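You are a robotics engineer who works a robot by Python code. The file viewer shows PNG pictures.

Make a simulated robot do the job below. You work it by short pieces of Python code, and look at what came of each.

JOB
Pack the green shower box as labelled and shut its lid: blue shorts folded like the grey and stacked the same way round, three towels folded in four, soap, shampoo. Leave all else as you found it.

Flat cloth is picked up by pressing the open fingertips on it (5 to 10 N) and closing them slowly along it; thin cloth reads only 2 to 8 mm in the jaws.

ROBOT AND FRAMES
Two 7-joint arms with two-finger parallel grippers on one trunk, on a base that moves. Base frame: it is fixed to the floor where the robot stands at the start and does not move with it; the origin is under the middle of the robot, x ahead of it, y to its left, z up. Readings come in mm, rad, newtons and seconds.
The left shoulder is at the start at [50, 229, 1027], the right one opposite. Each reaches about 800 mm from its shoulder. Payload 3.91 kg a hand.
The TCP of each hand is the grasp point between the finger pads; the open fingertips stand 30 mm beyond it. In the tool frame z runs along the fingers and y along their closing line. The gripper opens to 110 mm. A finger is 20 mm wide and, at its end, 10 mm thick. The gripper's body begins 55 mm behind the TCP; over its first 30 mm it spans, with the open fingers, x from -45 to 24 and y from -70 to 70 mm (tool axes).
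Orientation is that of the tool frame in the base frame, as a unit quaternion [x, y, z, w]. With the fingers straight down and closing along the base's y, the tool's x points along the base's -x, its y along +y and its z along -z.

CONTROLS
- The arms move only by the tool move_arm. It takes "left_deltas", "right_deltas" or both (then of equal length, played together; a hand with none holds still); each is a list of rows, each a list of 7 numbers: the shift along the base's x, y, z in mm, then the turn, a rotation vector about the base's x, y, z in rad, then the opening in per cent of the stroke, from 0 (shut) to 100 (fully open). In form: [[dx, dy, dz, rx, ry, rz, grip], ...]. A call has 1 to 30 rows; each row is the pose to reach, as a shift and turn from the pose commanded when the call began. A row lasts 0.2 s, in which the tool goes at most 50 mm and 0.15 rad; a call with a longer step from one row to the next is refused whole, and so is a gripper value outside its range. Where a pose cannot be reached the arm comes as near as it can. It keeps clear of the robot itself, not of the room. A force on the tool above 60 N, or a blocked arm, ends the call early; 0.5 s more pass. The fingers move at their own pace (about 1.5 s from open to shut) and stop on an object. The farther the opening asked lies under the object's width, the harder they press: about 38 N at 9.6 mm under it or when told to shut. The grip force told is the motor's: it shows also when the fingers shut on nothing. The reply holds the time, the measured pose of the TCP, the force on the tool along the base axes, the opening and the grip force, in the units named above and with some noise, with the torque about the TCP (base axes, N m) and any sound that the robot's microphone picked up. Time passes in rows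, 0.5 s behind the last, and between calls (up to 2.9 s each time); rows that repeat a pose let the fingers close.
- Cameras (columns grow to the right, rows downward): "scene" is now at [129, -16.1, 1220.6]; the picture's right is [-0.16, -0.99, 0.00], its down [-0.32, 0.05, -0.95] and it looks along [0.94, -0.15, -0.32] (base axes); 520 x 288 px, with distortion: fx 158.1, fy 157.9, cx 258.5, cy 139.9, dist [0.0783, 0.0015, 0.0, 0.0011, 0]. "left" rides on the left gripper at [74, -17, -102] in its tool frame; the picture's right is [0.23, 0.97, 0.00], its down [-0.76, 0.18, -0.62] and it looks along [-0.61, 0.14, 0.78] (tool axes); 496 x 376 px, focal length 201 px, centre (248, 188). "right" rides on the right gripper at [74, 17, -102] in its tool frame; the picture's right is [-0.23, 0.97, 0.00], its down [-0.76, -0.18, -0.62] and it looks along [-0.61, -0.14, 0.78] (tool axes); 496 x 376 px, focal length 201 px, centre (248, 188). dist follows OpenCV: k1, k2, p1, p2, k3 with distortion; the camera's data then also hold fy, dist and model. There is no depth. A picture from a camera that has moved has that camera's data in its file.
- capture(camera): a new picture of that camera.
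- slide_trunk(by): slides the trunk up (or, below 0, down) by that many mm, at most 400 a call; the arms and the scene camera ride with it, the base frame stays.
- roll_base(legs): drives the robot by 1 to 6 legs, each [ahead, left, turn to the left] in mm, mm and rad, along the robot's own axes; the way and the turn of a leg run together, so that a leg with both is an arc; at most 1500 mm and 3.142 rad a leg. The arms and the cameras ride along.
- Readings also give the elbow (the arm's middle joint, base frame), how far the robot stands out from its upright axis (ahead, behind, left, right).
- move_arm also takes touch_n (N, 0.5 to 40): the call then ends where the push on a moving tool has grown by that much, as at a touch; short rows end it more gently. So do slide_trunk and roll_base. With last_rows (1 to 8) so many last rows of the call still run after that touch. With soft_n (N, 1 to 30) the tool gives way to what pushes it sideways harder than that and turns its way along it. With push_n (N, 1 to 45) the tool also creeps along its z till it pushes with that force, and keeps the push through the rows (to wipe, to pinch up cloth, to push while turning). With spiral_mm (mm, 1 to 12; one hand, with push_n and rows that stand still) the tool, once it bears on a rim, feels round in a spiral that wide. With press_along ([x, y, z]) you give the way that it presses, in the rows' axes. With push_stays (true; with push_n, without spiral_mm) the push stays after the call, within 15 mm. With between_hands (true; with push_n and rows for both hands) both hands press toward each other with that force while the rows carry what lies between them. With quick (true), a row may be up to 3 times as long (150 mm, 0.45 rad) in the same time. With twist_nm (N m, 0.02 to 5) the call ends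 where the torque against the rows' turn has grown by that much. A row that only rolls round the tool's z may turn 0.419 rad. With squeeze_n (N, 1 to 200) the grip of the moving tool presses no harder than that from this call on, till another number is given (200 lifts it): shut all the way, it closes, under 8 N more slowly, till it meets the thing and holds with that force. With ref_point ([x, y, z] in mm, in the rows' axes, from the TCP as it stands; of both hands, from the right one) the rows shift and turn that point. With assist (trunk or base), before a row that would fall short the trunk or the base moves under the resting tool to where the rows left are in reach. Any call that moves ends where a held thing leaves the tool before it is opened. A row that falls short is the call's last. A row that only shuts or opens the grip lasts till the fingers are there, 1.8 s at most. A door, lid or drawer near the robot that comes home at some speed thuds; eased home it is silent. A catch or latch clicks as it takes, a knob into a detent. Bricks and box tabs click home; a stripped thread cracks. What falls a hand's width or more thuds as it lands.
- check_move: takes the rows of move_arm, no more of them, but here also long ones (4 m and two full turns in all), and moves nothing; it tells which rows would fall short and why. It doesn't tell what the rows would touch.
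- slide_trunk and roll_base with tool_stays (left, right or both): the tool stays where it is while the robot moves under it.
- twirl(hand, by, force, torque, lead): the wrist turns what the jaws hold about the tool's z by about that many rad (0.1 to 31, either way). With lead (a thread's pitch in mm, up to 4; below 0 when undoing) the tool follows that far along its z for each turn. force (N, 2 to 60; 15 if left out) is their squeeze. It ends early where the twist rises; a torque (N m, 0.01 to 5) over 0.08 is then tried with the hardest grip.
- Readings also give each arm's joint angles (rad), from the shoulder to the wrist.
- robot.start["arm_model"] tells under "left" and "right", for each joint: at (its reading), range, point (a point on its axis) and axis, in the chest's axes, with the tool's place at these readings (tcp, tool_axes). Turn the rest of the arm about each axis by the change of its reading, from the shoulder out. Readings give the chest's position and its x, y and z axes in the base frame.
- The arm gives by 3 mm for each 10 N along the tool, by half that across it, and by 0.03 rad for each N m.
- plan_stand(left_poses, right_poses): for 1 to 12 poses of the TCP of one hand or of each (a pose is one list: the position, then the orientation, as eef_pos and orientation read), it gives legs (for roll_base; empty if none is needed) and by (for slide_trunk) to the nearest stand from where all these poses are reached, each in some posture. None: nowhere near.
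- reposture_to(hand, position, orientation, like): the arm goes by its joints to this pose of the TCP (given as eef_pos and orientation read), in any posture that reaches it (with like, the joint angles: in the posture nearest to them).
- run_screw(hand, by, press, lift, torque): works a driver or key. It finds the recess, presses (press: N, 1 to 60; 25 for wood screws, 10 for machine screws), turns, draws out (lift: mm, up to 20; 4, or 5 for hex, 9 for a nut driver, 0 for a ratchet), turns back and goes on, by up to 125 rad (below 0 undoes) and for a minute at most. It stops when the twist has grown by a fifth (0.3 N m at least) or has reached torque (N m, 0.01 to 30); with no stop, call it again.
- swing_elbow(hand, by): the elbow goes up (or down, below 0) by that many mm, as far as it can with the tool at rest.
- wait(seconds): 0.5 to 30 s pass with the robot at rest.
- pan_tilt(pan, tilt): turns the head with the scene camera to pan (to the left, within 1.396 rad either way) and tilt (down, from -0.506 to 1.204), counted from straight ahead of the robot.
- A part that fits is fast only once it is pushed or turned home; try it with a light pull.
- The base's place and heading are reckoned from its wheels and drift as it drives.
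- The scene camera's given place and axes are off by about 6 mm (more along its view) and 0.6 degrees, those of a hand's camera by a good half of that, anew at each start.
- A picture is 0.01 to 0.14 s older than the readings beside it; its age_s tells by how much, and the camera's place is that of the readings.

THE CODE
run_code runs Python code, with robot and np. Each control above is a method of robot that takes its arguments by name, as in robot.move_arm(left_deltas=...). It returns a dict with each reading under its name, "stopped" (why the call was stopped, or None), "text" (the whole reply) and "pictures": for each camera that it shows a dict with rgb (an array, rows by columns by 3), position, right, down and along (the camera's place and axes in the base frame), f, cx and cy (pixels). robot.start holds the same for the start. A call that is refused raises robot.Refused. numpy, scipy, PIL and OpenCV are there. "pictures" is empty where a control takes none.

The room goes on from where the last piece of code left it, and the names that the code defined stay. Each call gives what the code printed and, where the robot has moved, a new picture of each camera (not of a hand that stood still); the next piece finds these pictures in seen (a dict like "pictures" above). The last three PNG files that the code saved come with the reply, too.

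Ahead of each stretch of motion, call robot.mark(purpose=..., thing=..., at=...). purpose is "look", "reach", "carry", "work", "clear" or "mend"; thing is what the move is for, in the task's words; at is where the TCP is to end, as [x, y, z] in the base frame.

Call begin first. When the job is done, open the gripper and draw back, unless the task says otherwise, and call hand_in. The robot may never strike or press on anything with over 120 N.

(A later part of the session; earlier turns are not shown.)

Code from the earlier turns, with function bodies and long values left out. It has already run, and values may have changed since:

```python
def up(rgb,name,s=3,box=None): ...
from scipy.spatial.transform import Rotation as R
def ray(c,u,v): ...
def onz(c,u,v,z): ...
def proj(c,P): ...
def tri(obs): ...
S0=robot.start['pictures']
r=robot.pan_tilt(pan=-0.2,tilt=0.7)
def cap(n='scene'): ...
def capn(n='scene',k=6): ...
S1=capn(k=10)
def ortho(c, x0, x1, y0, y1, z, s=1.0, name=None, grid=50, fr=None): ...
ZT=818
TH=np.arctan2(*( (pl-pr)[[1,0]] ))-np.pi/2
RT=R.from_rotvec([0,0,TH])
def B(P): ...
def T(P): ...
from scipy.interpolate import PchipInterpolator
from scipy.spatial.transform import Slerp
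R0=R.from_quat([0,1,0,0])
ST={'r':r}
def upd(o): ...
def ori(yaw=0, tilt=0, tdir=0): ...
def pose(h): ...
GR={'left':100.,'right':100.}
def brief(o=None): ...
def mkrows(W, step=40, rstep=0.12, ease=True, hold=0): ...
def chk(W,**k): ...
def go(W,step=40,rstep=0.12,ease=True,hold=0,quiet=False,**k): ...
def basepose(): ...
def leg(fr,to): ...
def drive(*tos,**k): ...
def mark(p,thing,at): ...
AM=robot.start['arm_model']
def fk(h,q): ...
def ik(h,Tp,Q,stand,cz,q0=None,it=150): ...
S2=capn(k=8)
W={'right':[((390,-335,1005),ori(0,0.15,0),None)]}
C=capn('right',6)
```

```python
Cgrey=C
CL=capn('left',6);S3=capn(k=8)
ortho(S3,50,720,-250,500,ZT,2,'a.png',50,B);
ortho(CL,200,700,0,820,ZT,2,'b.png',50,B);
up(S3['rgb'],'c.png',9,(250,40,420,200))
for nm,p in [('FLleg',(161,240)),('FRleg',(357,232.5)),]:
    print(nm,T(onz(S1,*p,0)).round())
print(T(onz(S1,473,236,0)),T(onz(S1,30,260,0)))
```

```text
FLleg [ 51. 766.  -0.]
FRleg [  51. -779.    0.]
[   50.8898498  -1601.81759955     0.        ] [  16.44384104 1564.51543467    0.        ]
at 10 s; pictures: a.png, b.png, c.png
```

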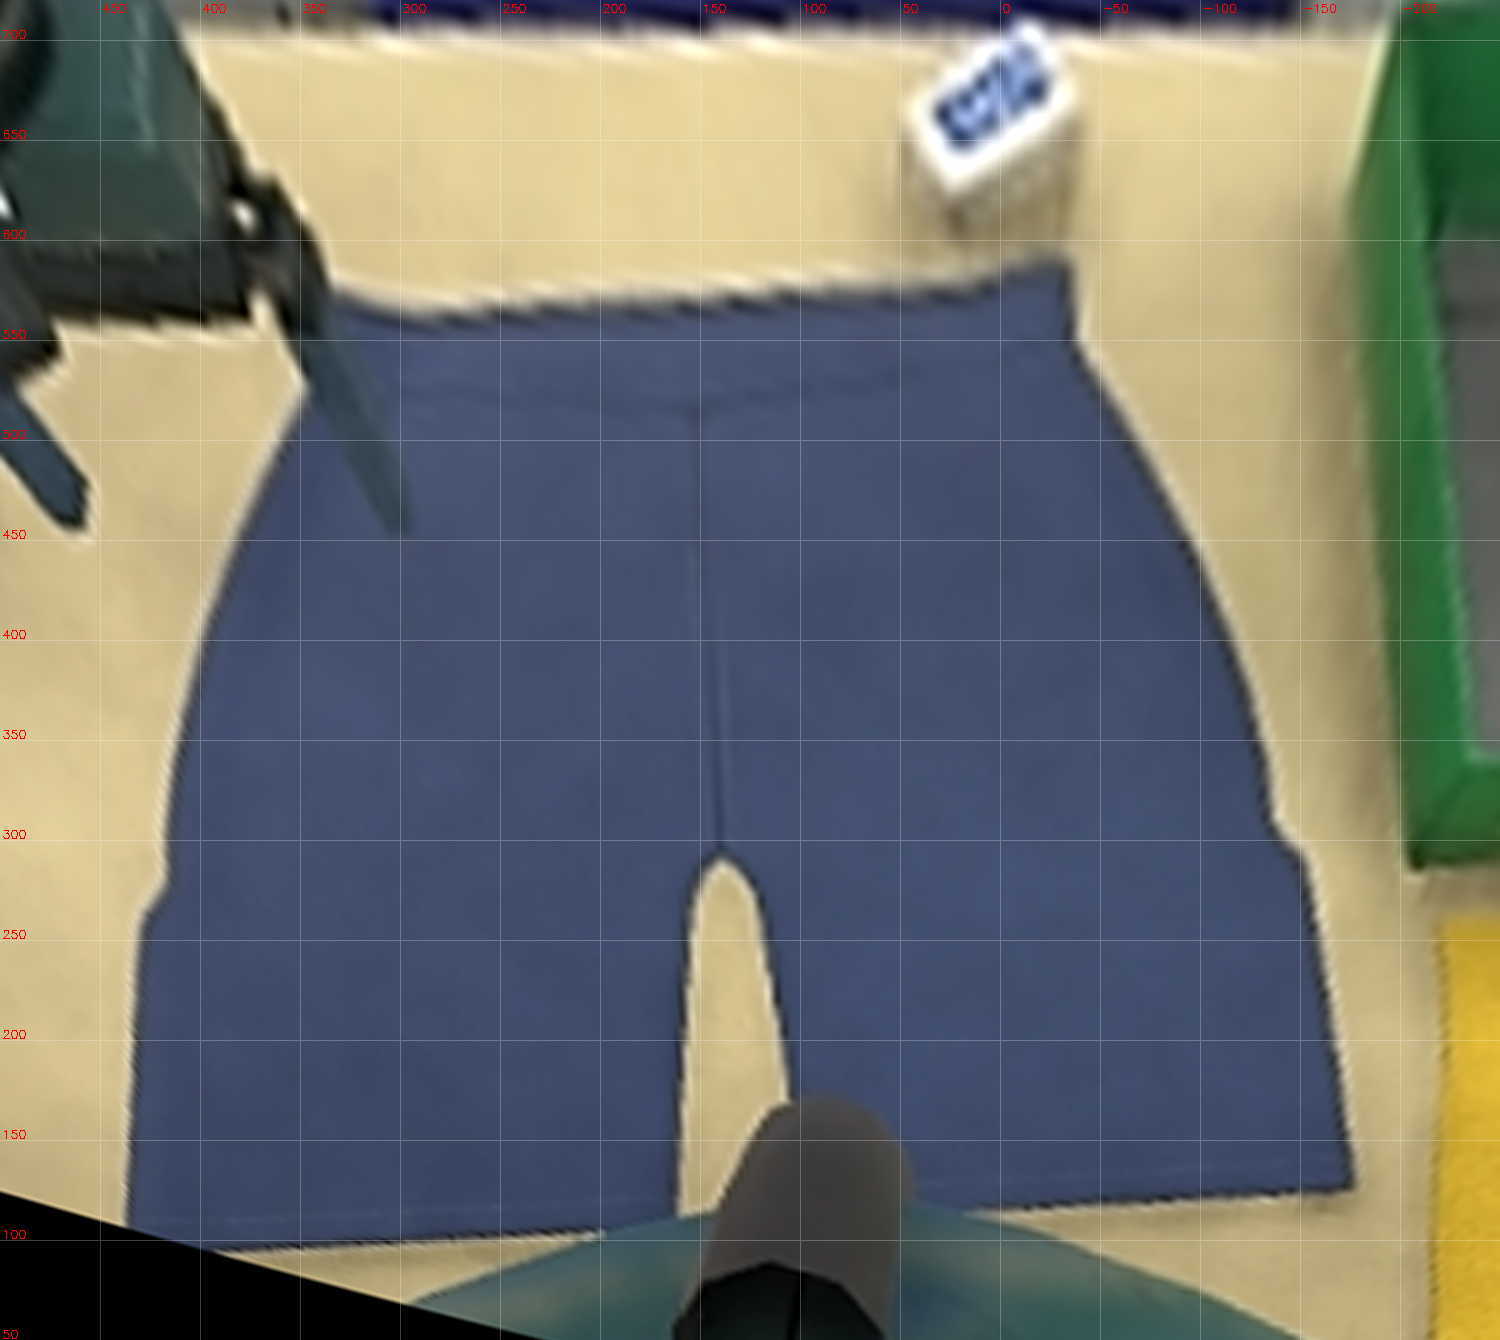

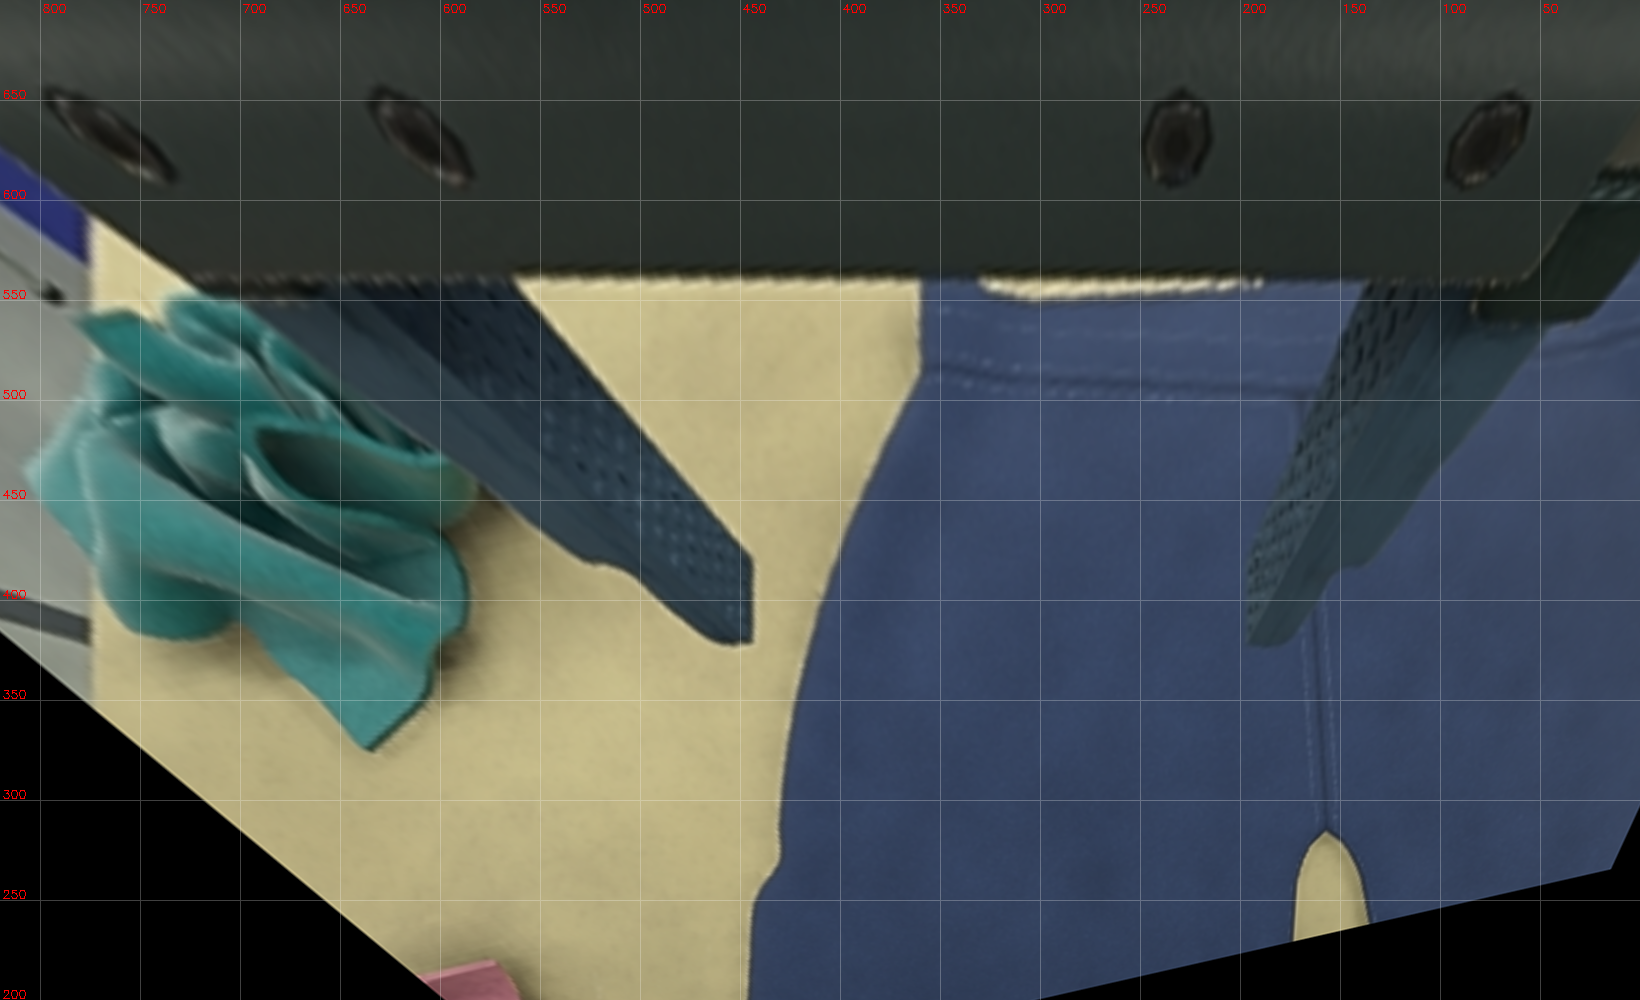

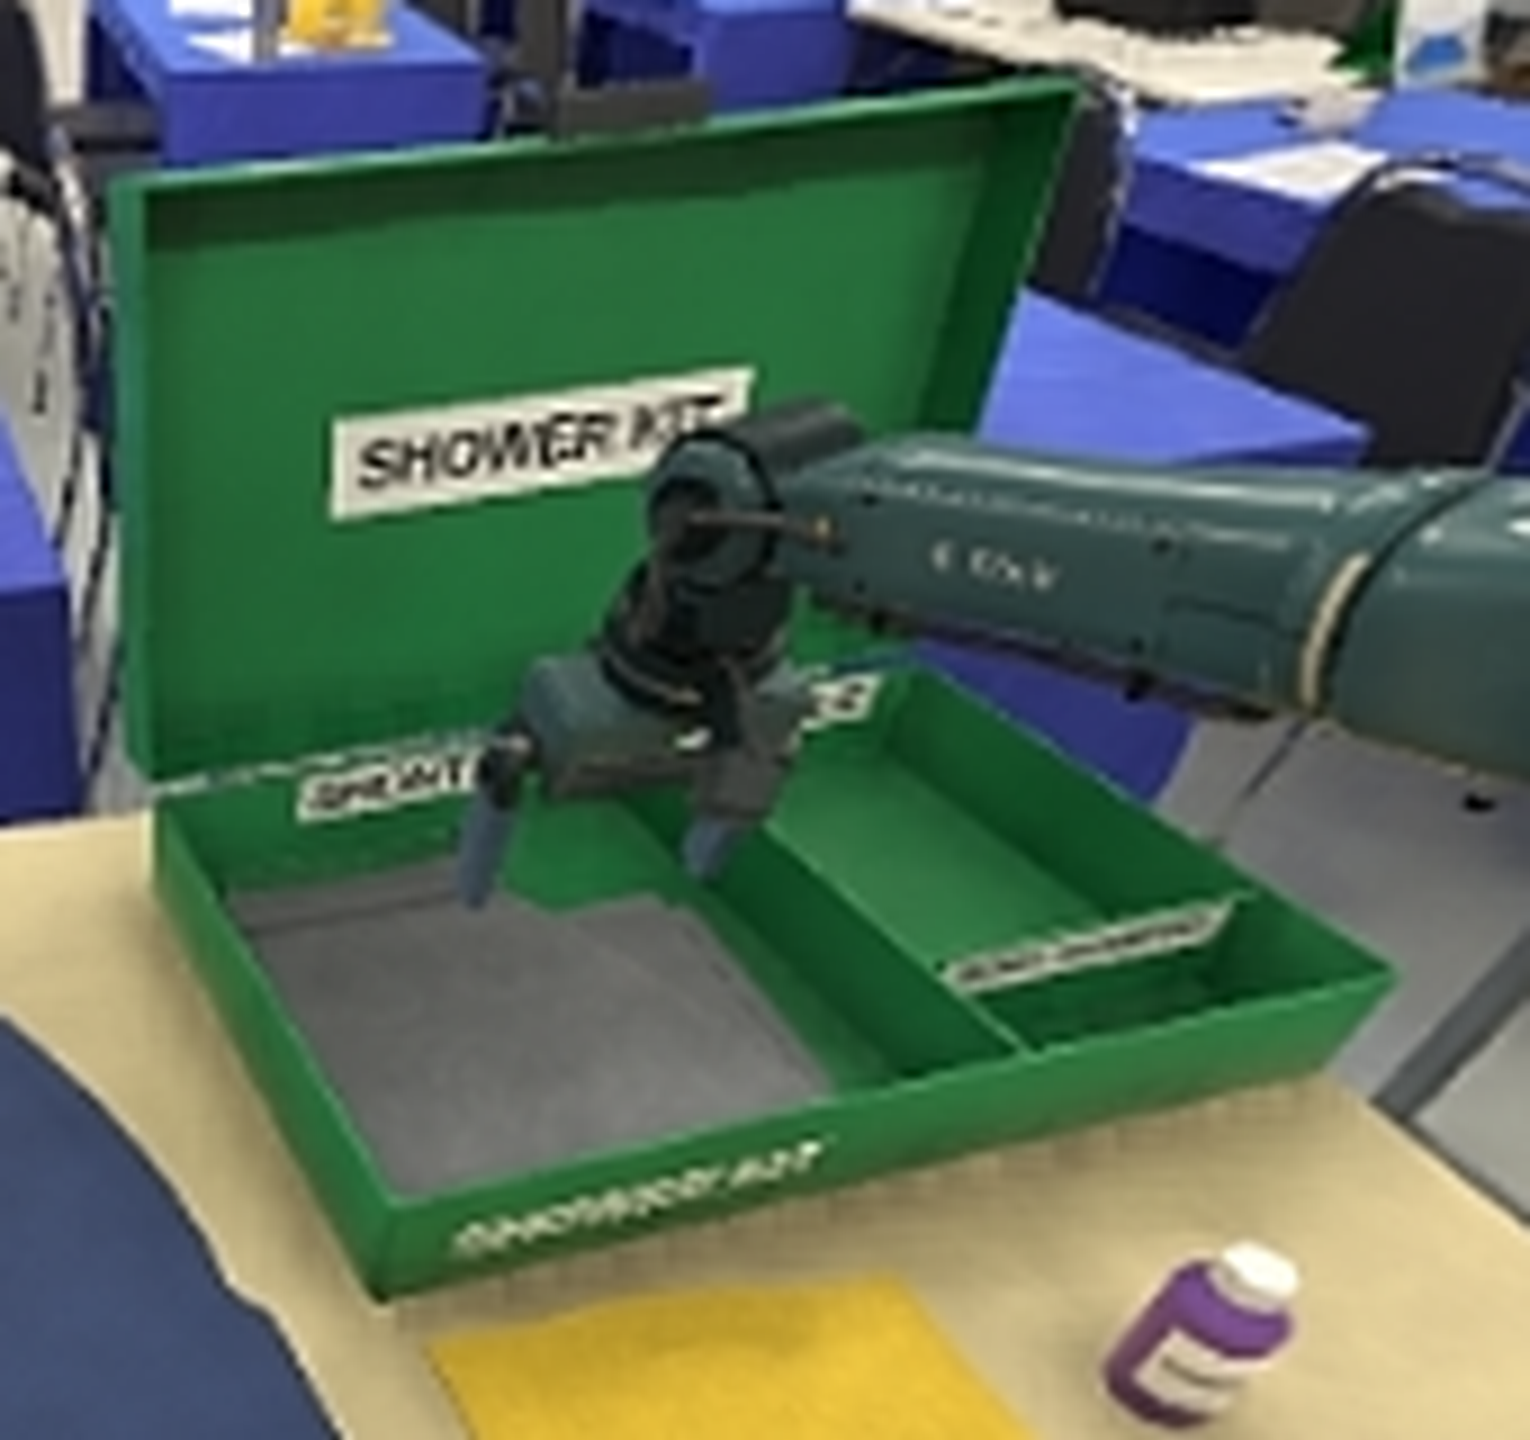

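```python
def to_here(stand,cz,p,q):
    b=basepose();Ra=R.from_rotvec([0,0,b[2]-stand[2]])
    pp=Ra.apply(np.array(p,float)-[stand[0],stand[1],cz])+[b[0],b[1],ST['r']['chest position'][2]]
    return pp,Ra*q
def chk_at(seq,pr=True):
    # seq: list of (stand,cz,{hand:(p,q)})
    rows={}
    for stand,cz,d in seq:
        for h,(p,q) in d.items():
            pp,qq=to_here(stand,cz,p,q);p0,q0=pose(h)
            rows.setdefault(h+'_deltas',[]).append(np.r_[B(pp)-p0,(qq*q0.inv()).as_rotvec(),40].round(3).tolist())
    try: t=robot.check_move(**rows)['text']
    except robot.Refused as e: t='REFUSED '+str(e)
    if pr: print(t[:600])
    return t
H=np.pi/2
for cz in (1150,1266):
 for s0,s1 in [((-170,400,-0.6),(-170,-30,-0.6)),((-170,420,-0.7),(-170,-80,-0.7)),((-170,380,-0.5),(-170,-100,-0.6)),((-160,330,-0.5),(-160,-100,-0.5))]:
    print('LEFT far',cz,s0,s1)
    chk_at([(s0,cz,{'left':((528,345,950),ori(-H)),'right':((127,433,950),ori(-H))}),(s0,cz,{'left':((528,345,848),ori(-H)),'right':((127,433,848),ori(-H))}),
       (s1,cz,{'left':((540,40,930),ori(-H,.2,H)),'right':((150,-80,960),ori(-H,.4,H))}),(s1,cz,{'left':((545,-20,850),ori(-H,.5,H)),'right':((158,-165,850),ori(-H,.8,H))})])
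 for s0,s1 in [((-170,330,0.5),(-170,-150,0.5)),((-170,260,0.7),(-170,-200,0.6)),((-160,350,0.5),(-160,-150,0.4))]:
    print('RIGHT far',cz,s0,s1)
    chk_at([(s0,cz,{'right':((528,345,950),ori(-H)),'left':((127,433,950),ori(-H))}),(s0,cz,{'right':((528,345,848),ori(-H)),'left':((127,433,848),ori(-H))}),
       (s1,cz,{'right':((540,40,930),ori(-H,.2,H)),'left':((150,-80,960),ori(-H,.4,H))}),(s1,cz,{'right':((545,-20,850),ori(-H,.5,H)),'left':((158,-165,850),ori(-H,.8,H))})])
```

```text
LEFT far 1150 (-170, 400, -0.6) (-170, -30, -0.6)
every row is in reach
LEFT far 1150 (-170, 420, -0.7) (-170, -80, -0.7)
right hand would fall short: row 1, 2 (row 1: joint 2 at its end (1 is at the shoulder); short by 5.0 mm and 0.0 rad; another posture of the arm reaches the last pose; with assist the robot looks for a place from which the rows are in reach)
LEFT far 1150 (-170, 380, -0.5) (-170, -100, -0.6)
every row is in reach
LEFT far 1150 (-160, 330, -0.5) (-160, -100, -0.5)
right hand would fall short: row 1, 2 (row 1: joint 2 at its end (1 is at the shoulder); short by 38.0 mm and 0.035 rad; another posture of the arm reaches the last pose; with assist the robot looks for a place from which the rows are in reach)
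RIGHT far 1150 (-170, 330, 0.5) (-170, -150, 0.5)
left hand would fall short: row 3, 4 (row 3: the arm would meet the other arm; short by 7.0 mm and 0.017 rad; no clear posture reaches the last pose from here; it does with the base -141.0 mm ahead and -141.0 to the left; with assist the robot looks for a place from which the rows are in reach)
right hand would fall short: row 3, 4 (row 3: joint 4 at its end (1 is at the shoulder); short by 110.0 mm and 0.14 rad; the last pose is in reach with the trunk moved by -50.0 mm; with assist the robot looks for a place from which the rows are in reach)
RIGHT far 1150 (-170, 260, 0.7) (-170, -200, 0.6)
left hand would fall short: row 4 (row 4: the arm would meet the other arm; short by 100.0 mm and 0.332 rad; no clear posture reaches the last pose from here; it does with the base -71.0 mm ahead and -71.0 to the left; it does with the tool turned by [-0.454, 0.07, -0.262] rad about the base axes; with assist the robot looks for a place from which the rows are in reach)
right hand would fall short: row 3, 4 (row 3: the arm is stretched; short by 105.0 mm and 0.105 rad; the last pose is in reach with the trunk moved by -50.0 mm; with assist the robot looks for a place from which the rows are in
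RIGHT far 1150 (-160, 350, 0.5) (-160, -150, 0.4)
left hand would fall short: row 4 (row 4: the arm would meet the other arm; short by 125.0 mm and 0.401 rad; no clear posture reaches the last pose from here; it does with the base -71.0 mm ahead and -71.0 to the left; it does with the tool turned by [-0.454, -0.017, -0.262] rad about the base axes; with assist the robot looks for a place from which the rows are in reach)
right hand would fall short: row 3, 4 (row 3: joint 4 at its end (1 is at the shoulder); short by 132.0 mm and 0.122 rad; no clear posture reaches the last pose from here; it does with the base 100.0 mm ahead and 0.0 to the l
LEFT far 1266 (-170, 400, -0.6) (-170, -30, -0.6)
left hand would fall short: row 2, 4 (row 2: the arm is stretched; short by 11.0 mm and 0.0 rad; the last pose is in reach with the trunk moved by -150.0 mm; with assist the robot looks for a place from which the rows are in reach)
right hand would fall short: row 2 (row 2: the arm would meet the robot's body; short by 43.0 mm and 0.0 rad; another posture of the arm reaches the last pose; with assist the robot looks for a place from which the rows are in reach)
LEFT far 1266 (-170, 420, -0.7) (-170, -80, -0.7)
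right hand would fall short: row 2 (row 2: the arm would meet the robot's body; short by 91.0 mm and 0.0 rad; another posture of the arm reaches the last pose; with assist the robot looks for a place from which the rows are in reach)
LEFT far 1266 (-170, 380, -0.5) (-170, -100, -0.6)
left hand would fall short: row 2, 3, 4 (row 2: the arm is stretched; short by 52.0 mm and 0.0 rad; the last pose is in reach with the trunk moved by -50.0 mm; with assist the robot looks for a place from which the rows are in reach)
LEFT far 1266 (-160, 330, -0.5) (-160, -100, -0.5)
left hand would fall short: row 4 (row 4: the arm is stretched; short by 32.0 mm and 0.105 rad; the last pose is in reach with the trunk moved by -100.0 mm; with assist the robot looks for a place from which the rows are in reach)
right hand would fall short: row 1, 2 (row 1: the arm would meet the robot's body; short by 31.0 mm and 0.052 rad; another posture of the arm reaches the last pose; with assist the robot looks for a place from which the rows are in reach)
RIGHT far 1266 (-170, 330, 0.5) (-170, -150, 0.5)
left hand would fall short: row 4 (row 4: the arm would meet the robot's body; short by 96.0 mm and 0.314 rad; no clear posture reaches the last pose from here; it does with the base -141.0 mm ahead and -141.0 to the left; with assist the robot looks for a place from which the rows are in reach)
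right hand would fall short: row 2, 3, 4 (row 2: joint 4 at its end (1 is at the shoulder); short by 34.0 mm and 0.0 rad; the last pose is in reach with the trunk moved by -200.0 mm; with assist the robot looks for a place from which the rows are in reach)
RIGHT far 1266 (-170, 260, 0.7) (-170, -200, 0.6)
left hand would fall short: row 4 (row 4: the arm would meet the robot's body; short by 81.0 mm and 0.279 rad; no clear posture reaches the last pose from here; it does with the base 0.0 mm ahead and -100.0 to the left and the trunk moved by -150.0; it does with the tool turned by [-0.454, 0.07, -0.262] rad about the base axes; with assist the robot looks for a place from which the rows are in reach)
right hand would fall short: row 3, 4 (row 3: the arm is stretched; short by 216.0 mm and 0.227 rad; the last pose is in reach with the trunk moved by -150.0 mm; with assist the robot looks for a 
RIGHT far 1266 (-160, 350, 0.5) (-160, -150, 0.4)
left hand would fall short: row 4 (row 4: the arm would meet the robot's body; short by 71.0 mm and 0.227 rad; no clear posture reaches the last pose from here; it does with the base 0.0 mm ahead and -100.0 to the left; it does with the tool turned by [-0.454, -0.017, -0.262] rad about the base axes; with assist the robot looks for a place from which the rows are in reach)
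right hand would fall short: row 3, 4 (row 3: the arm is stretched; short by 254.0 mm and 0.227 rad; no clear posture reaches the last pose from here; it does with the base 100.0 mm ahead and 0.0 to the left and the trunk mo
at 10 s; pictures: scene
```

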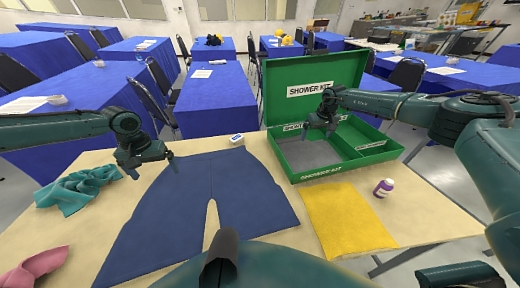

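```python
import re
b=basepose()
def probe(h,az,z,tilt=1.0):
    seq=[];rs=list(range(330,50,-10))
    for rr in rs:
        p=(b[0]+rr*np.cos(az+b[2]),b[1]+rr*np.sin(az+b[2]),z)
        seq.append((tuple(b),ST['r']['chest position'][2],{h:(p,ori(az+(np.pi if h=='left' else -np.pi),tilt,az+np.pi))}))
    t=chk_at(seq,False);m=re.search(r'\(row (\d+): ([^;]*); short by ([\d.]+)',t)
    return (rs[int(m.group(1))-1]+float(m.group(3)),m.group(2)) if m else t
for h,az in [('left',0.3),('left',0.6),('left',0.9),('right',-0.3),('right',-0.6)]:
    for z in (720,760,800,860): print(h,az,z,probe(h,az,z,0.8))
```

```text
left 0.3 720 (219.0, "the arm would meet the robot's body")
left 0.3 760 (217.0, "the arm would meet the robot's body")
left 0.3 800 (217.0, "the arm would meet the robot's body")
left 0.3 860 (159.0, "the arm would meet the robot's body")
left 0.6 720 (269.0, "the arm would meet the robot's body")
left 0.6 760 (269.0, "the arm would meet the robot's body")
left 0.6 800 (269.0, "the arm would meet the robot's body")
left 0.6 860 (200.0, "the arm would meet the robot's body")
left 0.9 720 (242.0, "the arm would meet the robot's body")
left 0.9 760 (241.0, "the arm would meet the robot's body")
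left 0.9 800 (241.0, "the arm would meet the robot's body")
left 0.9 860 (199.0, "the arm would meet the robot's body")
right -0.3 720 (777.0, 'joint 7 at its end (1 is at the shoulder)')
right -0.3 760 (757.0, 'joint 7 at its end (1 is at the shoulder)')
right -0.3 800 (737.0, 'joint 7 at its end (1 is at the shoulder)')
right -0.3 860 (715.0, 'joint 7 at its end (1 is at the shoulder)')
right -0.6 720 (758.0, 'joint 7 at its end (1 is at the shoulder)')
right -0.6 760 (735.0, 'joint 7 at its end (1 is at the shoulder)')
right -0.6 800 (716.0, 'joint 7 at its end (1 is at the shoulder)')
right -0.6 860 (692.0, 'joint 7 at its end (1 is at the shoulder)')
at 10 s; pictures: scene
```

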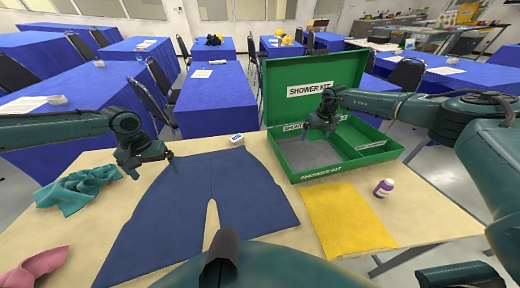

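```python
def probe2(h,start,d,tilt,n=28,stp=6):
    d=np.array(d,float);p0,q0=pose(h);rows=[]
    az=np.arctan2(d[1],d[0]) if abs(d[2])<.5 else np.pi
    q=ori(az+b[2],tilt,az+b[2]);zz=(RT.inv()*q).apply([0,0,1])
    for i in range(n):
        tip=np.array(start,float)+d*stp*i
        pT=R.from_rotvec([0,0,b[2]]).apply(tip)+[b[0],b[1],0]-30*zz
        rows.append(np.r_[B(pT)-p0,(q*q0.inv()).as_rotvec(),0].round(3).tolist())
    t=robot.check_move(**{h+'_deltas':rows})['text'];m=re.search(r'\(row (\d+): ([^;]*); short by ([\d.]+)',t)
    return ((np.array(start)+d*(stp*(int(m.group(1))-1)-float(m.group(3)))).round(),m.group(2)) if m else t
for y in (0,60,100,120,140,160,180): print('front',y,probe2('left',(260,y,770),(-1,0.001,0),0.8),probe2('left',(260,y,900),(-1,0.001,0),0.8))
for x in (80,120,140,160): print('side',x,probe2('left',(x,280,770),(0,-1,0),0.8),probe2('left',(x,280,900),(0,-1,0),0.8))
print('top',probe2('left',(155,100,900),(0,0,-1),0.6))
```

```text
front 0 (array([169.,   0., 770.]), "the arm would meet the robot's body") (array([113.,   0., 900.]), "the arm would meet the robot's body")
front 60 (array([169.,  60., 770.]), "the arm would meet the robot's body") (array([112.,  60., 900.]), "the arm would meet the robot's body")
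front 100 (array([169., 100., 770.]), "the arm would meet the robot's body") (array([112., 100., 900.]), "the arm would meet the robot's body")
front 120 (array([169., 120., 770.]), "the arm would meet the robot's body") (array([112., 120., 900.]), "the arm would meet the robot's body")
front 140 (array([169., 140., 770.]), "the arm would meet the robot's body") (array([112., 140., 900.]), "the arm would meet the robot's body")
front 160 (array([168., 160., 770.]), "the arm would meet the robot's body") (array([111., 160., 900.]), "the arm would meet the robot's body")
front 180 (array([168., 180., 770.]), "the arm would meet the robot's body") (array([111., 180., 900.]), "the arm would meet the robot's body")
side 80 (array([ 80., 207., 770.]), "the arm would meet the robot's body") (array([ 80., 174., 900.]), "the arm would meet the robot's body")
side 120 (array([120., 207., 770.]), "the arm would meet the robot's body") (array([120., 173., 900.]), "the arm would meet the robot's body")
side 140 (array([140., 207., 770.]), "the arm would meet the robot's body") (array([140., 173., 900.]), "the arm would meet the robot's body")
side 160 (array([160., 206., 770.]), "the arm would meet the robot's body") (array([160., 173., 900.]), "the arm would meet the robot's body")
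top (array([155., 100., 795.]), "the arm would meet the robot's body")
at 10 s; pictures: scene
```

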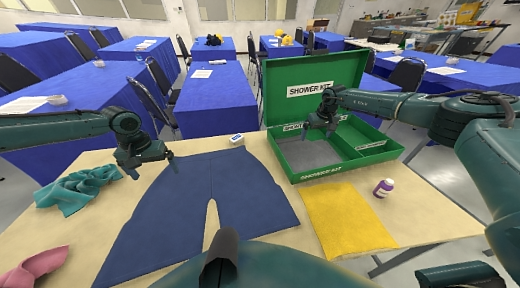

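```python
mark("reach","blue shorts",(304,296,1010))
o=upd(robot.slide_trunk(by=-140,tool_stays="both"));brief()
print(o['text'])
print('top',probe2('left',(155,100,860),(0,0,-1),0.6))
for z in (600,650,700,740,780,820): print('front',z,probe2('left',(260,100,z),(-1,0.001,0),0.8),probe2('left',(100,290,z),(0,-1,0),0.8))
```

```text
t=12.8 stopped=None
 left T[ 304.3  296.2 1011.4] z-axis[-0.  0. -1.] yaw -0.00 F[0.0, 0.1, -0.2] gap 110.1 gf 0.0 elbowT[  60.  471. 1215.] j[ 1.97  0.77 -1.94  1.52  1.86 -1.51  0.68]
 right T[ 389.4 -334.7 1005.8] z-axis[ 0.15 -0.   -0.99] yaw 0.00 F[0.2, -0.1, -0.2] gap 110.1 gf 0.0 elbowT[  68. -399. 1175.] j[ 1.78  0.8  -1.74  1.09 -1.48  1.48 -2.86]
 base T[-205.8   35.7] 0.003 chest z 1129 
 
time_s: 12.8
left_eef_pos: [919.5, 119.4, 1011.4]
left_orientation: [0.086, 0.996, 0.001, 0.0]
left_contact_force: [0.0, 0.1, -0.2]
left_torque: [0.01, -0.02, -0.01]
left_finger_gap: 110.1
left_gripper_force: 0.0
left_joint angles: [1.974, 0.773, -1.943, 1.52, 1.859, -1.508, 0.677]
left_elbow: [707.9, 332.0, 1215.1]
right_eef_pos: [898.2, -516.9, 1005.8]
right_orientation: [0.083, 0.994, -0.007, 0.074]
right_contact_force: [0.2, -0.1, -0.2]
right_torque: [0.03, 0.03, -0.01]
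right_finger_gap: 110.1
right_gripper_force: 0.0
right_joint angles: [1.784, 0.798, -1.742, 1.089, -1.475, 1.482, -2.859]
right_elbow: [571.0, -526.9, 1175.0]
trunk travel left (down, up): [-348.0, 155.0]
robot x, y, heading: [373.1, -52.4, -0.165]
stands out: [640.0, 300.0, 500.0, 500.0]
chest position: [370.9, -49.9, 1129.3]
chest axes: [[0.9862, -0.1656, 0.0], [0.1656, 0.9862, 0.0], [0.0, 0.0, 1.0]]
head pan, tilt: [-0.202, 0.7]
top (array([155., 100., 726.]), "the arm would meet the robot's body")
front 600 (array([169., 100., 600.]), "the arm would meet the robot's body") (array([100., 207., 600.]), "the arm would meet the robot's body")
front 650 (array([169., 100., 650.]), "the arm would meet the robot's body") (array([100., 207., 650.]), "the arm would meet the robot's body")
front 700 (array([169., 100., 700.]), "the arm would meet the robot's body") (array([100., 206., 700.]), "the arm would meet the robot's body")
front 740 (array([112., 100., 740.]), "the arm would meet the robot's body") (array([100., 174., 740.]), "the arm would meet the robot's body")
front 780 (array([112., 100., 780.]), "the arm would meet the robot's body") (array([100., 174., 780.]), "the arm would meet the robot's body")
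front 820 (array([112., 100., 820.]), "the arm would meet the robot's body") (array([100., 229., 820.]), 'joint 4 at its end (1 is at the shoulder)')
at 13 s; pictures: scene
```

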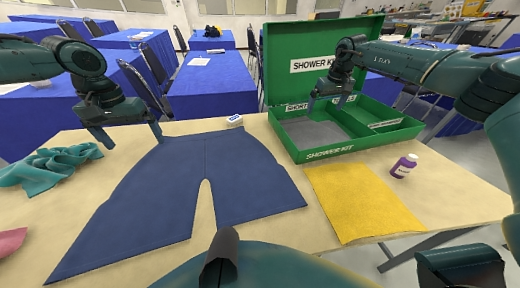

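```python
def so(th): return -(95*np.cos(th)+157*abs(np.sin(th))+25)
for u in (0,10,30):
    d=ray(S0['scene'],270,223);o_=T(S0['scene']['position']);dT=RT.inv().apply(d);print('sign bottom',(o_+dT*(u-o_[0])/dT[0]).round())
cz=1129
for th in (-.4,-.5,-.6):
  for v0 in (300,340,380,420):
    s0=(so(th),v0,th)
    t=chk_at([(s0,cz,{'left':((528,345,950),ori(-H)),'right':((127,433,950),ori(-H))}),(s0,cz,{'left':((528,345,846),ori(-H)),'right':((127,433,846),ori(-H))})],False)
    print(np.round(s0,2),re.sub(r'; (the last|no clear|another)[^)]*\)',')',t))
  for v0 in (0,-60,-120,-180):
    s1=(so(th),v0,th)
    t=chk_at([(s1,cz,{'left':((540,40,930),ori(-H,.2,H)),'right':((150,-80,960),ori(-H,.4,H))}),(s1,cz,{'left':((545,-20,850),ori(-H,.6,H)),'right':((158,-165,850),ori(-H,.8,H))})],False)
    print('  end',np.round(s1,2),re.sub(r'; (the last|no clear|another)[^)]*\)',')',t))
```

```text
sign bottom [  0.  -7. 754.]
sign bottom [ 10.  -7. 744.]
sign bottom [ 30.  -9. 723.]
[-173.64  300.     -0.4 ] right hand would fall short: row 1, 2 (row 1: joint 2 at its end (1 is at the shoulder); short by 42.0 mm and 0.07 rad)
[-173.64  340.     -0.4 ] every row is in reach
[-173.64  380.     -0.4 ] left hand would fall short: row 1, 2 (row 1: the arm would meet the other arm; short by 3.0 mm and 0.017 rad)
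[-1.7364e+02  4.2000e+02 -4.0000e-01] left hand would fall short: row 1, 2 (row 1: the arm is stretched; short by 19.0 mm and 0.122 rad)
  end [-173.64    0.     -0.4 ] left hand would fall short: row 2 (row 2: the arm is stretched; short by 99.0 mm and 0.401 rad)
  end [-173.64  -60.     -0.4 ] left hand would fall short: row 2 (row 2: the arm is stretched; short by 63.0 mm and 0.262 rad)
  end [-173.64 -120.     -0.4 ] left hand would fall short: row 2 (row 2: the arm is stretched; short by 31.0 mm and 0.122 rad)
  end [-173.64 -180.     -0.4 ] left hand would fall short: row 2 (row 2: the arm is stretched; short by 4.0 mm and 0.017 rad)
[-183.64  300.     -0.5 ] right hand would fall short: row 1, 2 (row 1: joint 2 at its end (1 is at the shoulder); short by 73.0 mm and 0.105 rad)
[-183.64  340.     -0.5 ] right hand would fall short: row 1, 2 (row 1: joint 2 at its end (1 is at the shoulder); short by 32.0 mm and 0.035 rad)
[-183.64  380.     -0.5 ] every row is in reach
[-183.64  420.     -0.5 ] left hand would fall short: row 1, 2 (row 1: the arm is stretched; short by 4.0 mm and 0.017 rad)
  end [-183.64    0.     -0.5 ] left hand would fall short: row 2 (row 2: joint 4 at its end (1 is at the shoulder); short by 74.0 mm and 0.314 rad)
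  end [-183.64  -60.     -0.5 ] left hand would fall short: row 2 (row 2: the arm is stretched; short by 40.0 mm and 0.175 rad)
  end [-183.64 -120.     -0.5 ] left hand would fall short: row 2 (row 2: the arm is stretched; short by 10.0 mm and 0.035 rad)
  end [-183.64 -180.     -0.5 ] every row is in reach
[-192.06  300.     -0.6 ] right hand would fall short: row 1, 2 (row 1: joint 2 at its end (1 is at the shoulder); short by 104.0 mm and 0.122 rad)
[-192.06  340.     -0.6 ] right hand would fall short: row 1, 2 (row 1: joint 2 at its end (1 is at the shoulder); short by 64.0 mm and 0.087 rad)
[-192.06  380.     -0.6 ] right hand would fall short: row 1, 2 (row 1: joint 2 at its end (1 is at the shoulder); short by 24.0 mm and 0.035 rad)
[-192.06  420.     -0.6 ] every row is in reach
  end [-192.06    0.     -0.6 ] left hand would fall short: row 2 (row 2: the arm is stretched; short by 52.0 mm and 0.209 rad)
  end [-192.06  -60.     -0.6 ] left hand would fall short: row 2 (row 2: joint 4 at its end (1 is at the shoulder); short by 18.0 mm and 0.07 rad)
  end [-192.06 -120.     -0.6 ] every row is in reach
  end [-192.06 -180.     -0.6 ] right hand would fall short: row 1 (row 1: joint 2 at its end (1 is at the shoulder); short by 6.0 mm and 0.0 rad)
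at 13 s; pictures: scene
```

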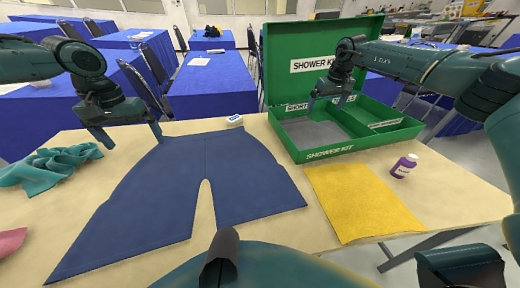

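```python
mark("reach","blue shorts",(127,433,920))
drive((-192,410,-0.58))
W={'left':[((528,345,915),ori(-H),42)],'right':[((150,200,990),ori(-1.3),60),((127,433,915),ori(-H),42)]}
W['left']=[((470,345,970),ori(-1.2),60)]+W['left']
o=chk(W)
```

```text
t=16.4 stopped=None
 left T[ 377.3  326.1 1010.7] z-axis[ 0.  0. -1.] yaw -0.60 F[0.0, 0.2, -0.2] gap 110.1 gf 0.0 elbowT[ 273.  607. 1215.] j[ 1.97  0.77 -1.94  1.52  1.86 -1.51  0.68]
 right T[  93.5 -243.9 1005.4] z-axis[ 0.12 -0.09 -0.99] yaw -0.59 F[0.2, 0.2, -0.3] gap 110.1 gf 0.1 elbowT[-209. -116. 1175.] j[ 1.78  0.8  -1.74  1.09 -1.48  1.48 -2.86]
 base T[-194.6  401.6] -0.596 chest z 1130 
 
19 rows: every row is in reach
at 16 s; pictures: scene, right, left
```

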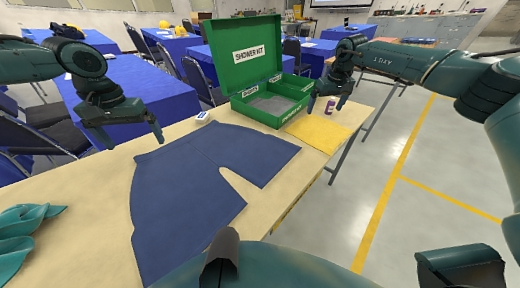

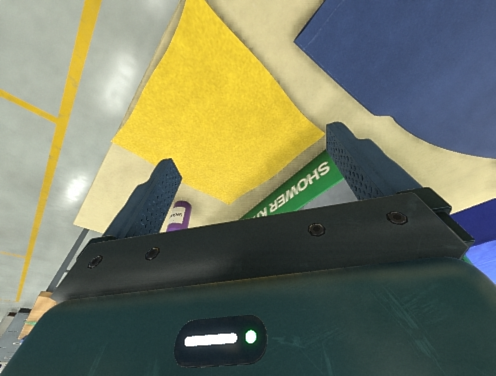

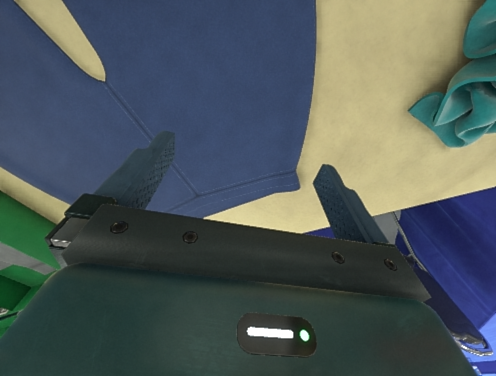

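```python
P4={k:capn(k,4) for k in('scene','left','right')};r4=ST['r']
go(W)
P5={k:capn(k,4) for k in('scene','left','right')};r5=ST['r']
ortho(P5['left'],430,640,200,440,ZT+2,4,'a.png',20,B);
ortho(P5['right'],30,240,290,530,ZT+2,4,'b.png',20,B);
ortho(P4['right'],-20,400,-600,100,ZT+2,2,'c.png',50,B);
```

```text
t=21.2 stopped=None
 left T[527.8 344.9 915.4] z-axis[ 0.  0. -1.] yaw -1.57 F[-0.2, 0.1, 0.1] gap 47.0 gf 0.1 elbowT[ 284.  519. 1139.] j[ 1.63  0.52 -1.89  0.63  1.84 -1.44 -0.89]
 right T[125.6 430.4 915. ] z-axis[ 0.  0. -1.] yaw -1.57 F[0.2, 0.0, -0.2] gap 46.7 gf 0.0 elbowT[  28.  146. 1101.] j[ 1.47 -0.41 -1.59  1.49 -1.67  1.59 -0.26]
 base T[-194.8  401.4] -0.596 chest z 1130 
 left joints allow a turn about the tool's z of: [2.094, -3.84] | right joints allow a turn about the tool's z of: [0.0, 0.0]
at 21 s; pictures: scene, right, left, a.png, b.png, c.png
```

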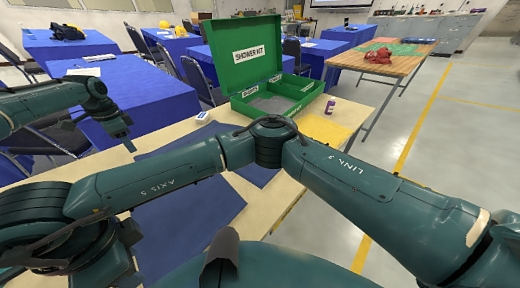

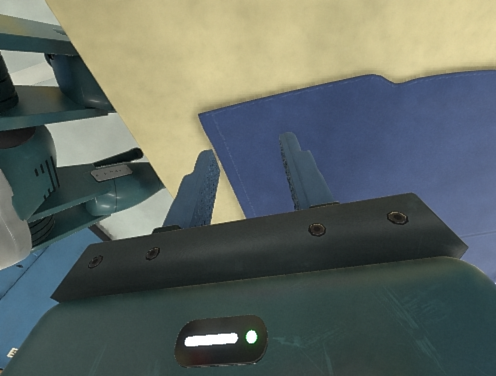

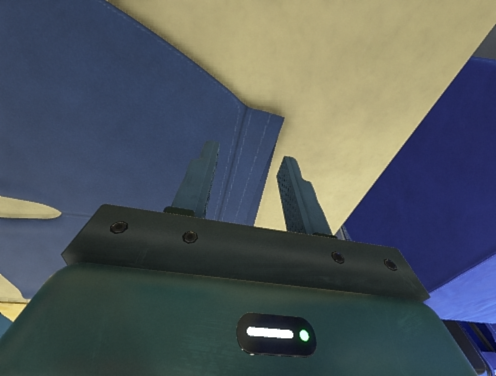

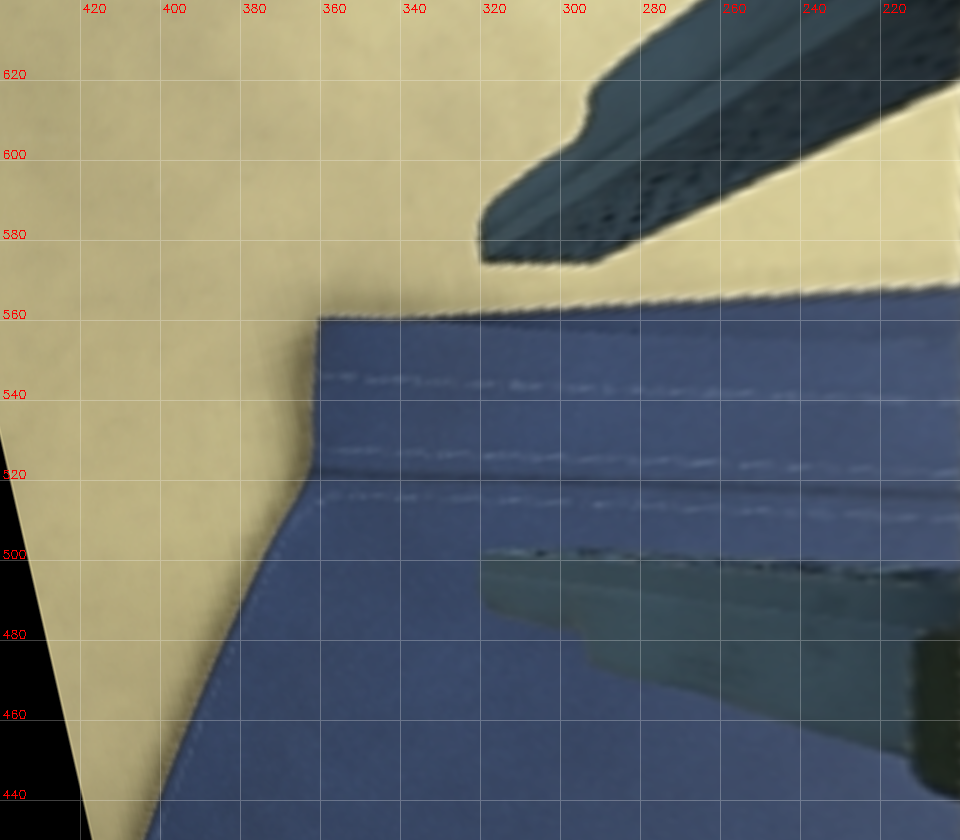

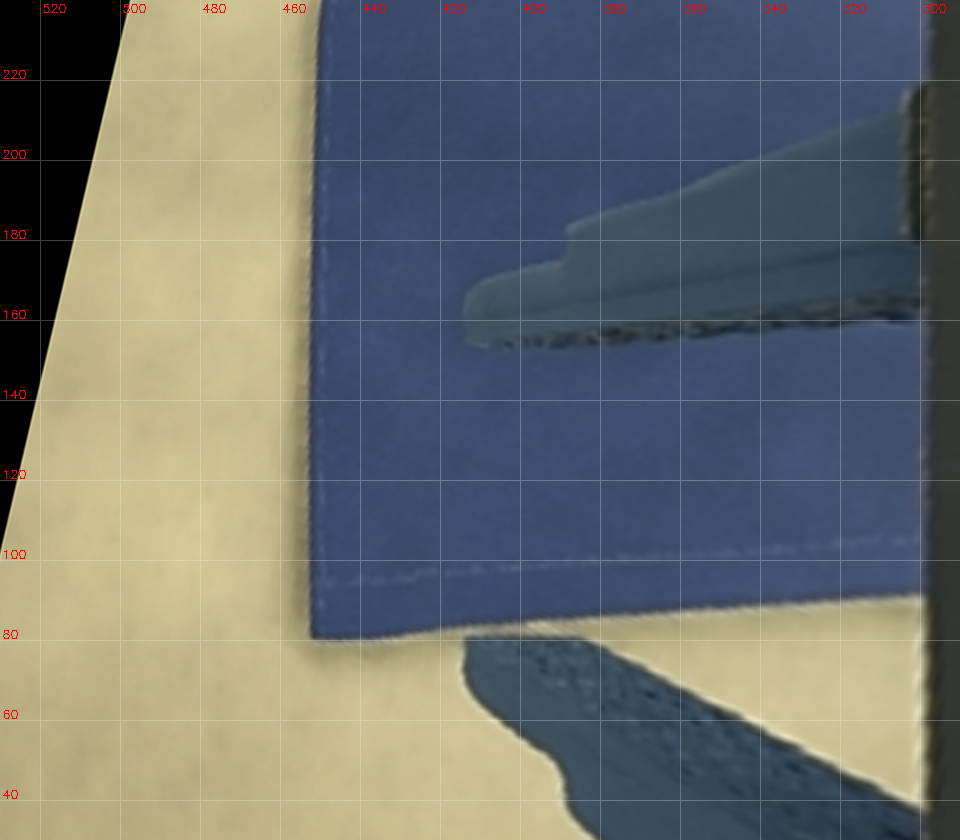

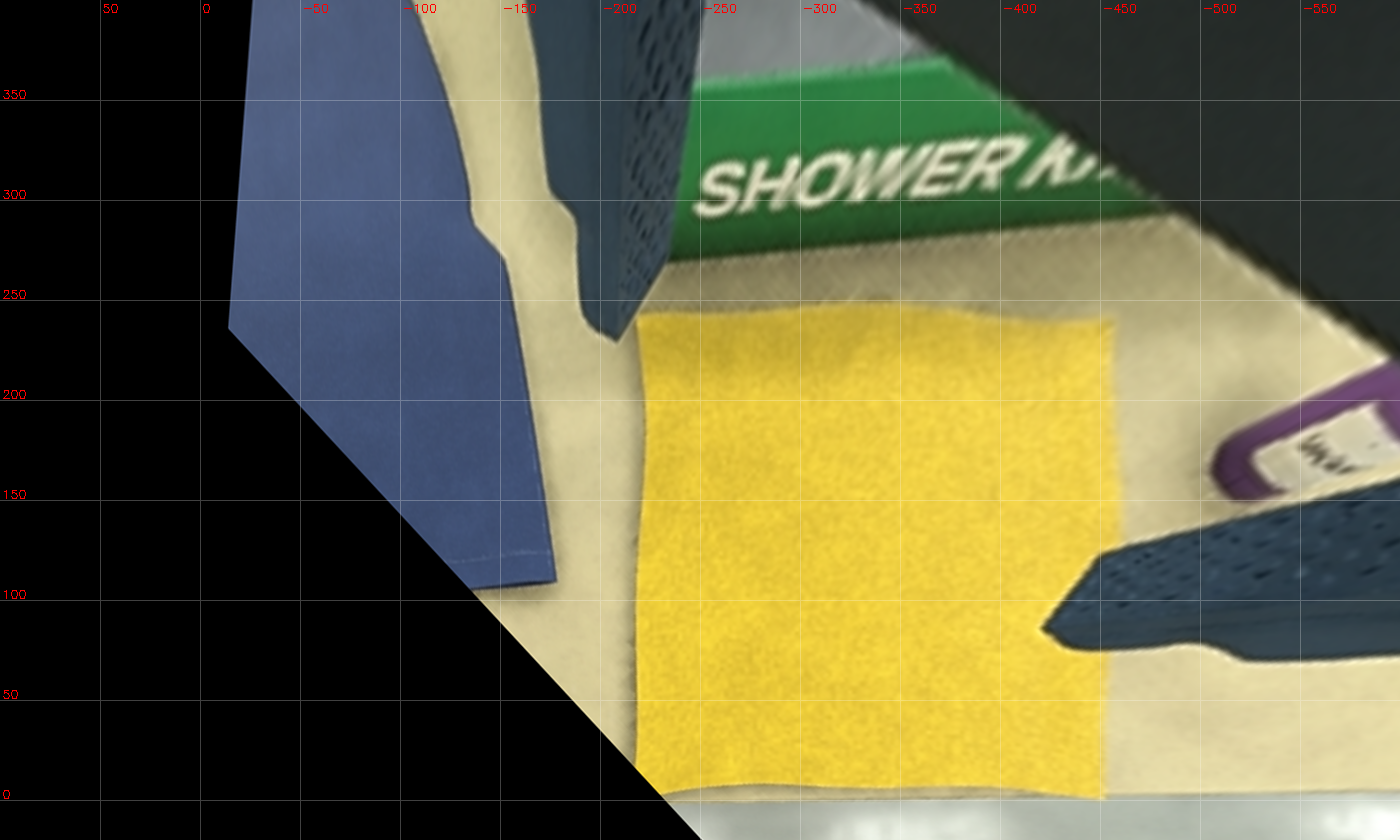

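```python
W={'left':[((523,349,868),ori(-H),42)],'right':[((118,432,868),ori(-H,0.04,H),42)]}
chk(W)
mark("reach","blue shorts",(118,432,850))
go(W)
o=go({'right':[((118,433,828),None,None)]},step=4,ease=False,touch_n=4)
```

```text
3 rows: every row is in reach
t=22.2 stopped=None
 left T[522.8 349.2 868. ] z-axis[ 0.  0. -1.] yaw -1.56 F[0.0, 0.1, -0.2] gap 47.0 gf 0.1 elbowT[ 286.  524. 1116.] j[ 1.54  0.53 -1.88  0.66  1.81 -1.36 -0.86]
 right T[118.7 434.1 867.8] z-axis[-0.    0.04 -1.  ] yaw -1.57 F[-0.1, 0.0, 0.0] gap 46.7 gf 0.1 elbowT[  24.  142. 1076.] j[ 1.38 -0.39 -1.68  1.5  -1.73  1.48 -0.26]
 base T[-194.8  401.4] -0.596 chest z 1130 
 left joints allow a turn about the tool's z of: [2.094, -3.84] | right joints allow a turn about the tool's z of: [3.316, -2.618]
t=24.7 stopped=stopped in row 10 (right hand): the force on the tool changed by as much as was asked; the commanded pose now lies on the row's line, as far along as the tool got
 left T[522.6 349.1 867.8] z-axis[ 0.  0. -1.] yaw -1.56 F[-0.1, 0.2, 0.0] gap 47.0 gf 0.0 elbowT[ 286.  524. 1116.] j[ 1.54  0.53 -1.88  0.66  1.81 -1.36 -0.86]
 right T[118.1 433.7 836. ] z-axis[-0.    0.04 -1.  ] yaw -1.57 F[0.4, -0.2, 2.0] gap 46.7 gf 0.0 elbowT[  21.  145. 1061.] j[ 1.34 -0.39 -1.75  1.47 -1.76  1.43 -0.27]
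 base T[-194.8  401.4] -0.596 chest z 1130 
 right joints allow a turn about the tool's z of: [3.316, -2.618] | stopped in row 10 (right hand): the force on the tool changed by as much as was asked; the commanded pose now lies on the row's line, as far along as the tool got
at 25 s; pictures: scene, right, left
```

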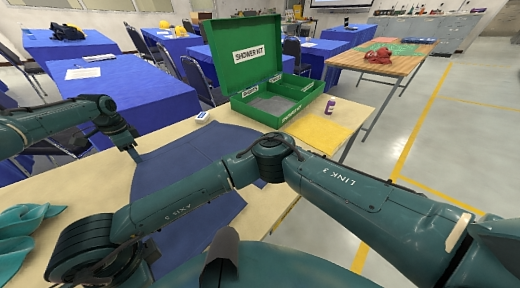

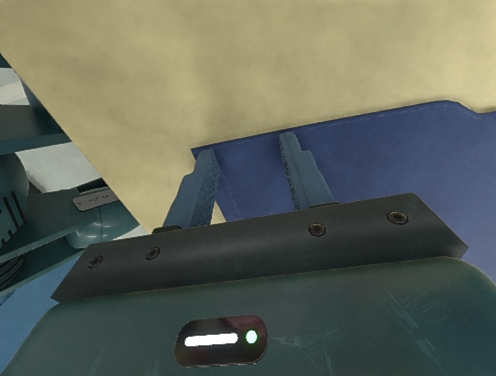

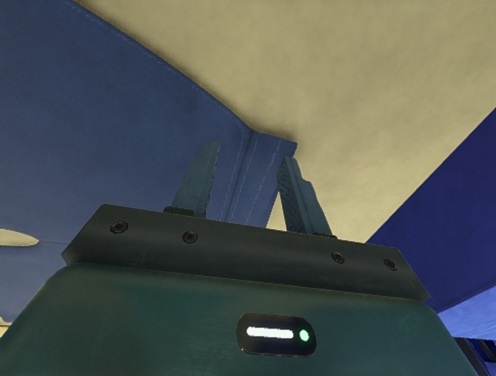

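```python
ZT=804
P6={k:capn(k,4) for k in('scene','left','right')};r6=ST['r']
ortho(P6['left'],430,640,200,440,ZT+6,4,'a.png',20,B);
ortho(P6['right'],30,240,290,530,ZT+4,4,'b.png',20,B);
print('waist corner',T(tri([(P5['left'],284,117.5),(P6['left'],297,143),(P4['left'],300,190)])[0]),tri([(P5['left'],284,117.5),(P6['left'],297,143),(P4['left'],300,190)])[1])
print('hem corner',T(tri([(P5['right'],198,114),(P6['right'],190.5,149)])[0]))
ortho(S3,50,720,-250,500,ZT+4,2,'c.png',50,B);
```

```text
waist corner [560.94421862 359.9434933  820.7       ] [0.5, 1.7, 2.2]
hem corner [ 70.8123738 443.6558263 788.3      ]
at 25 s; pictures: a.png, b.png, c.png
```

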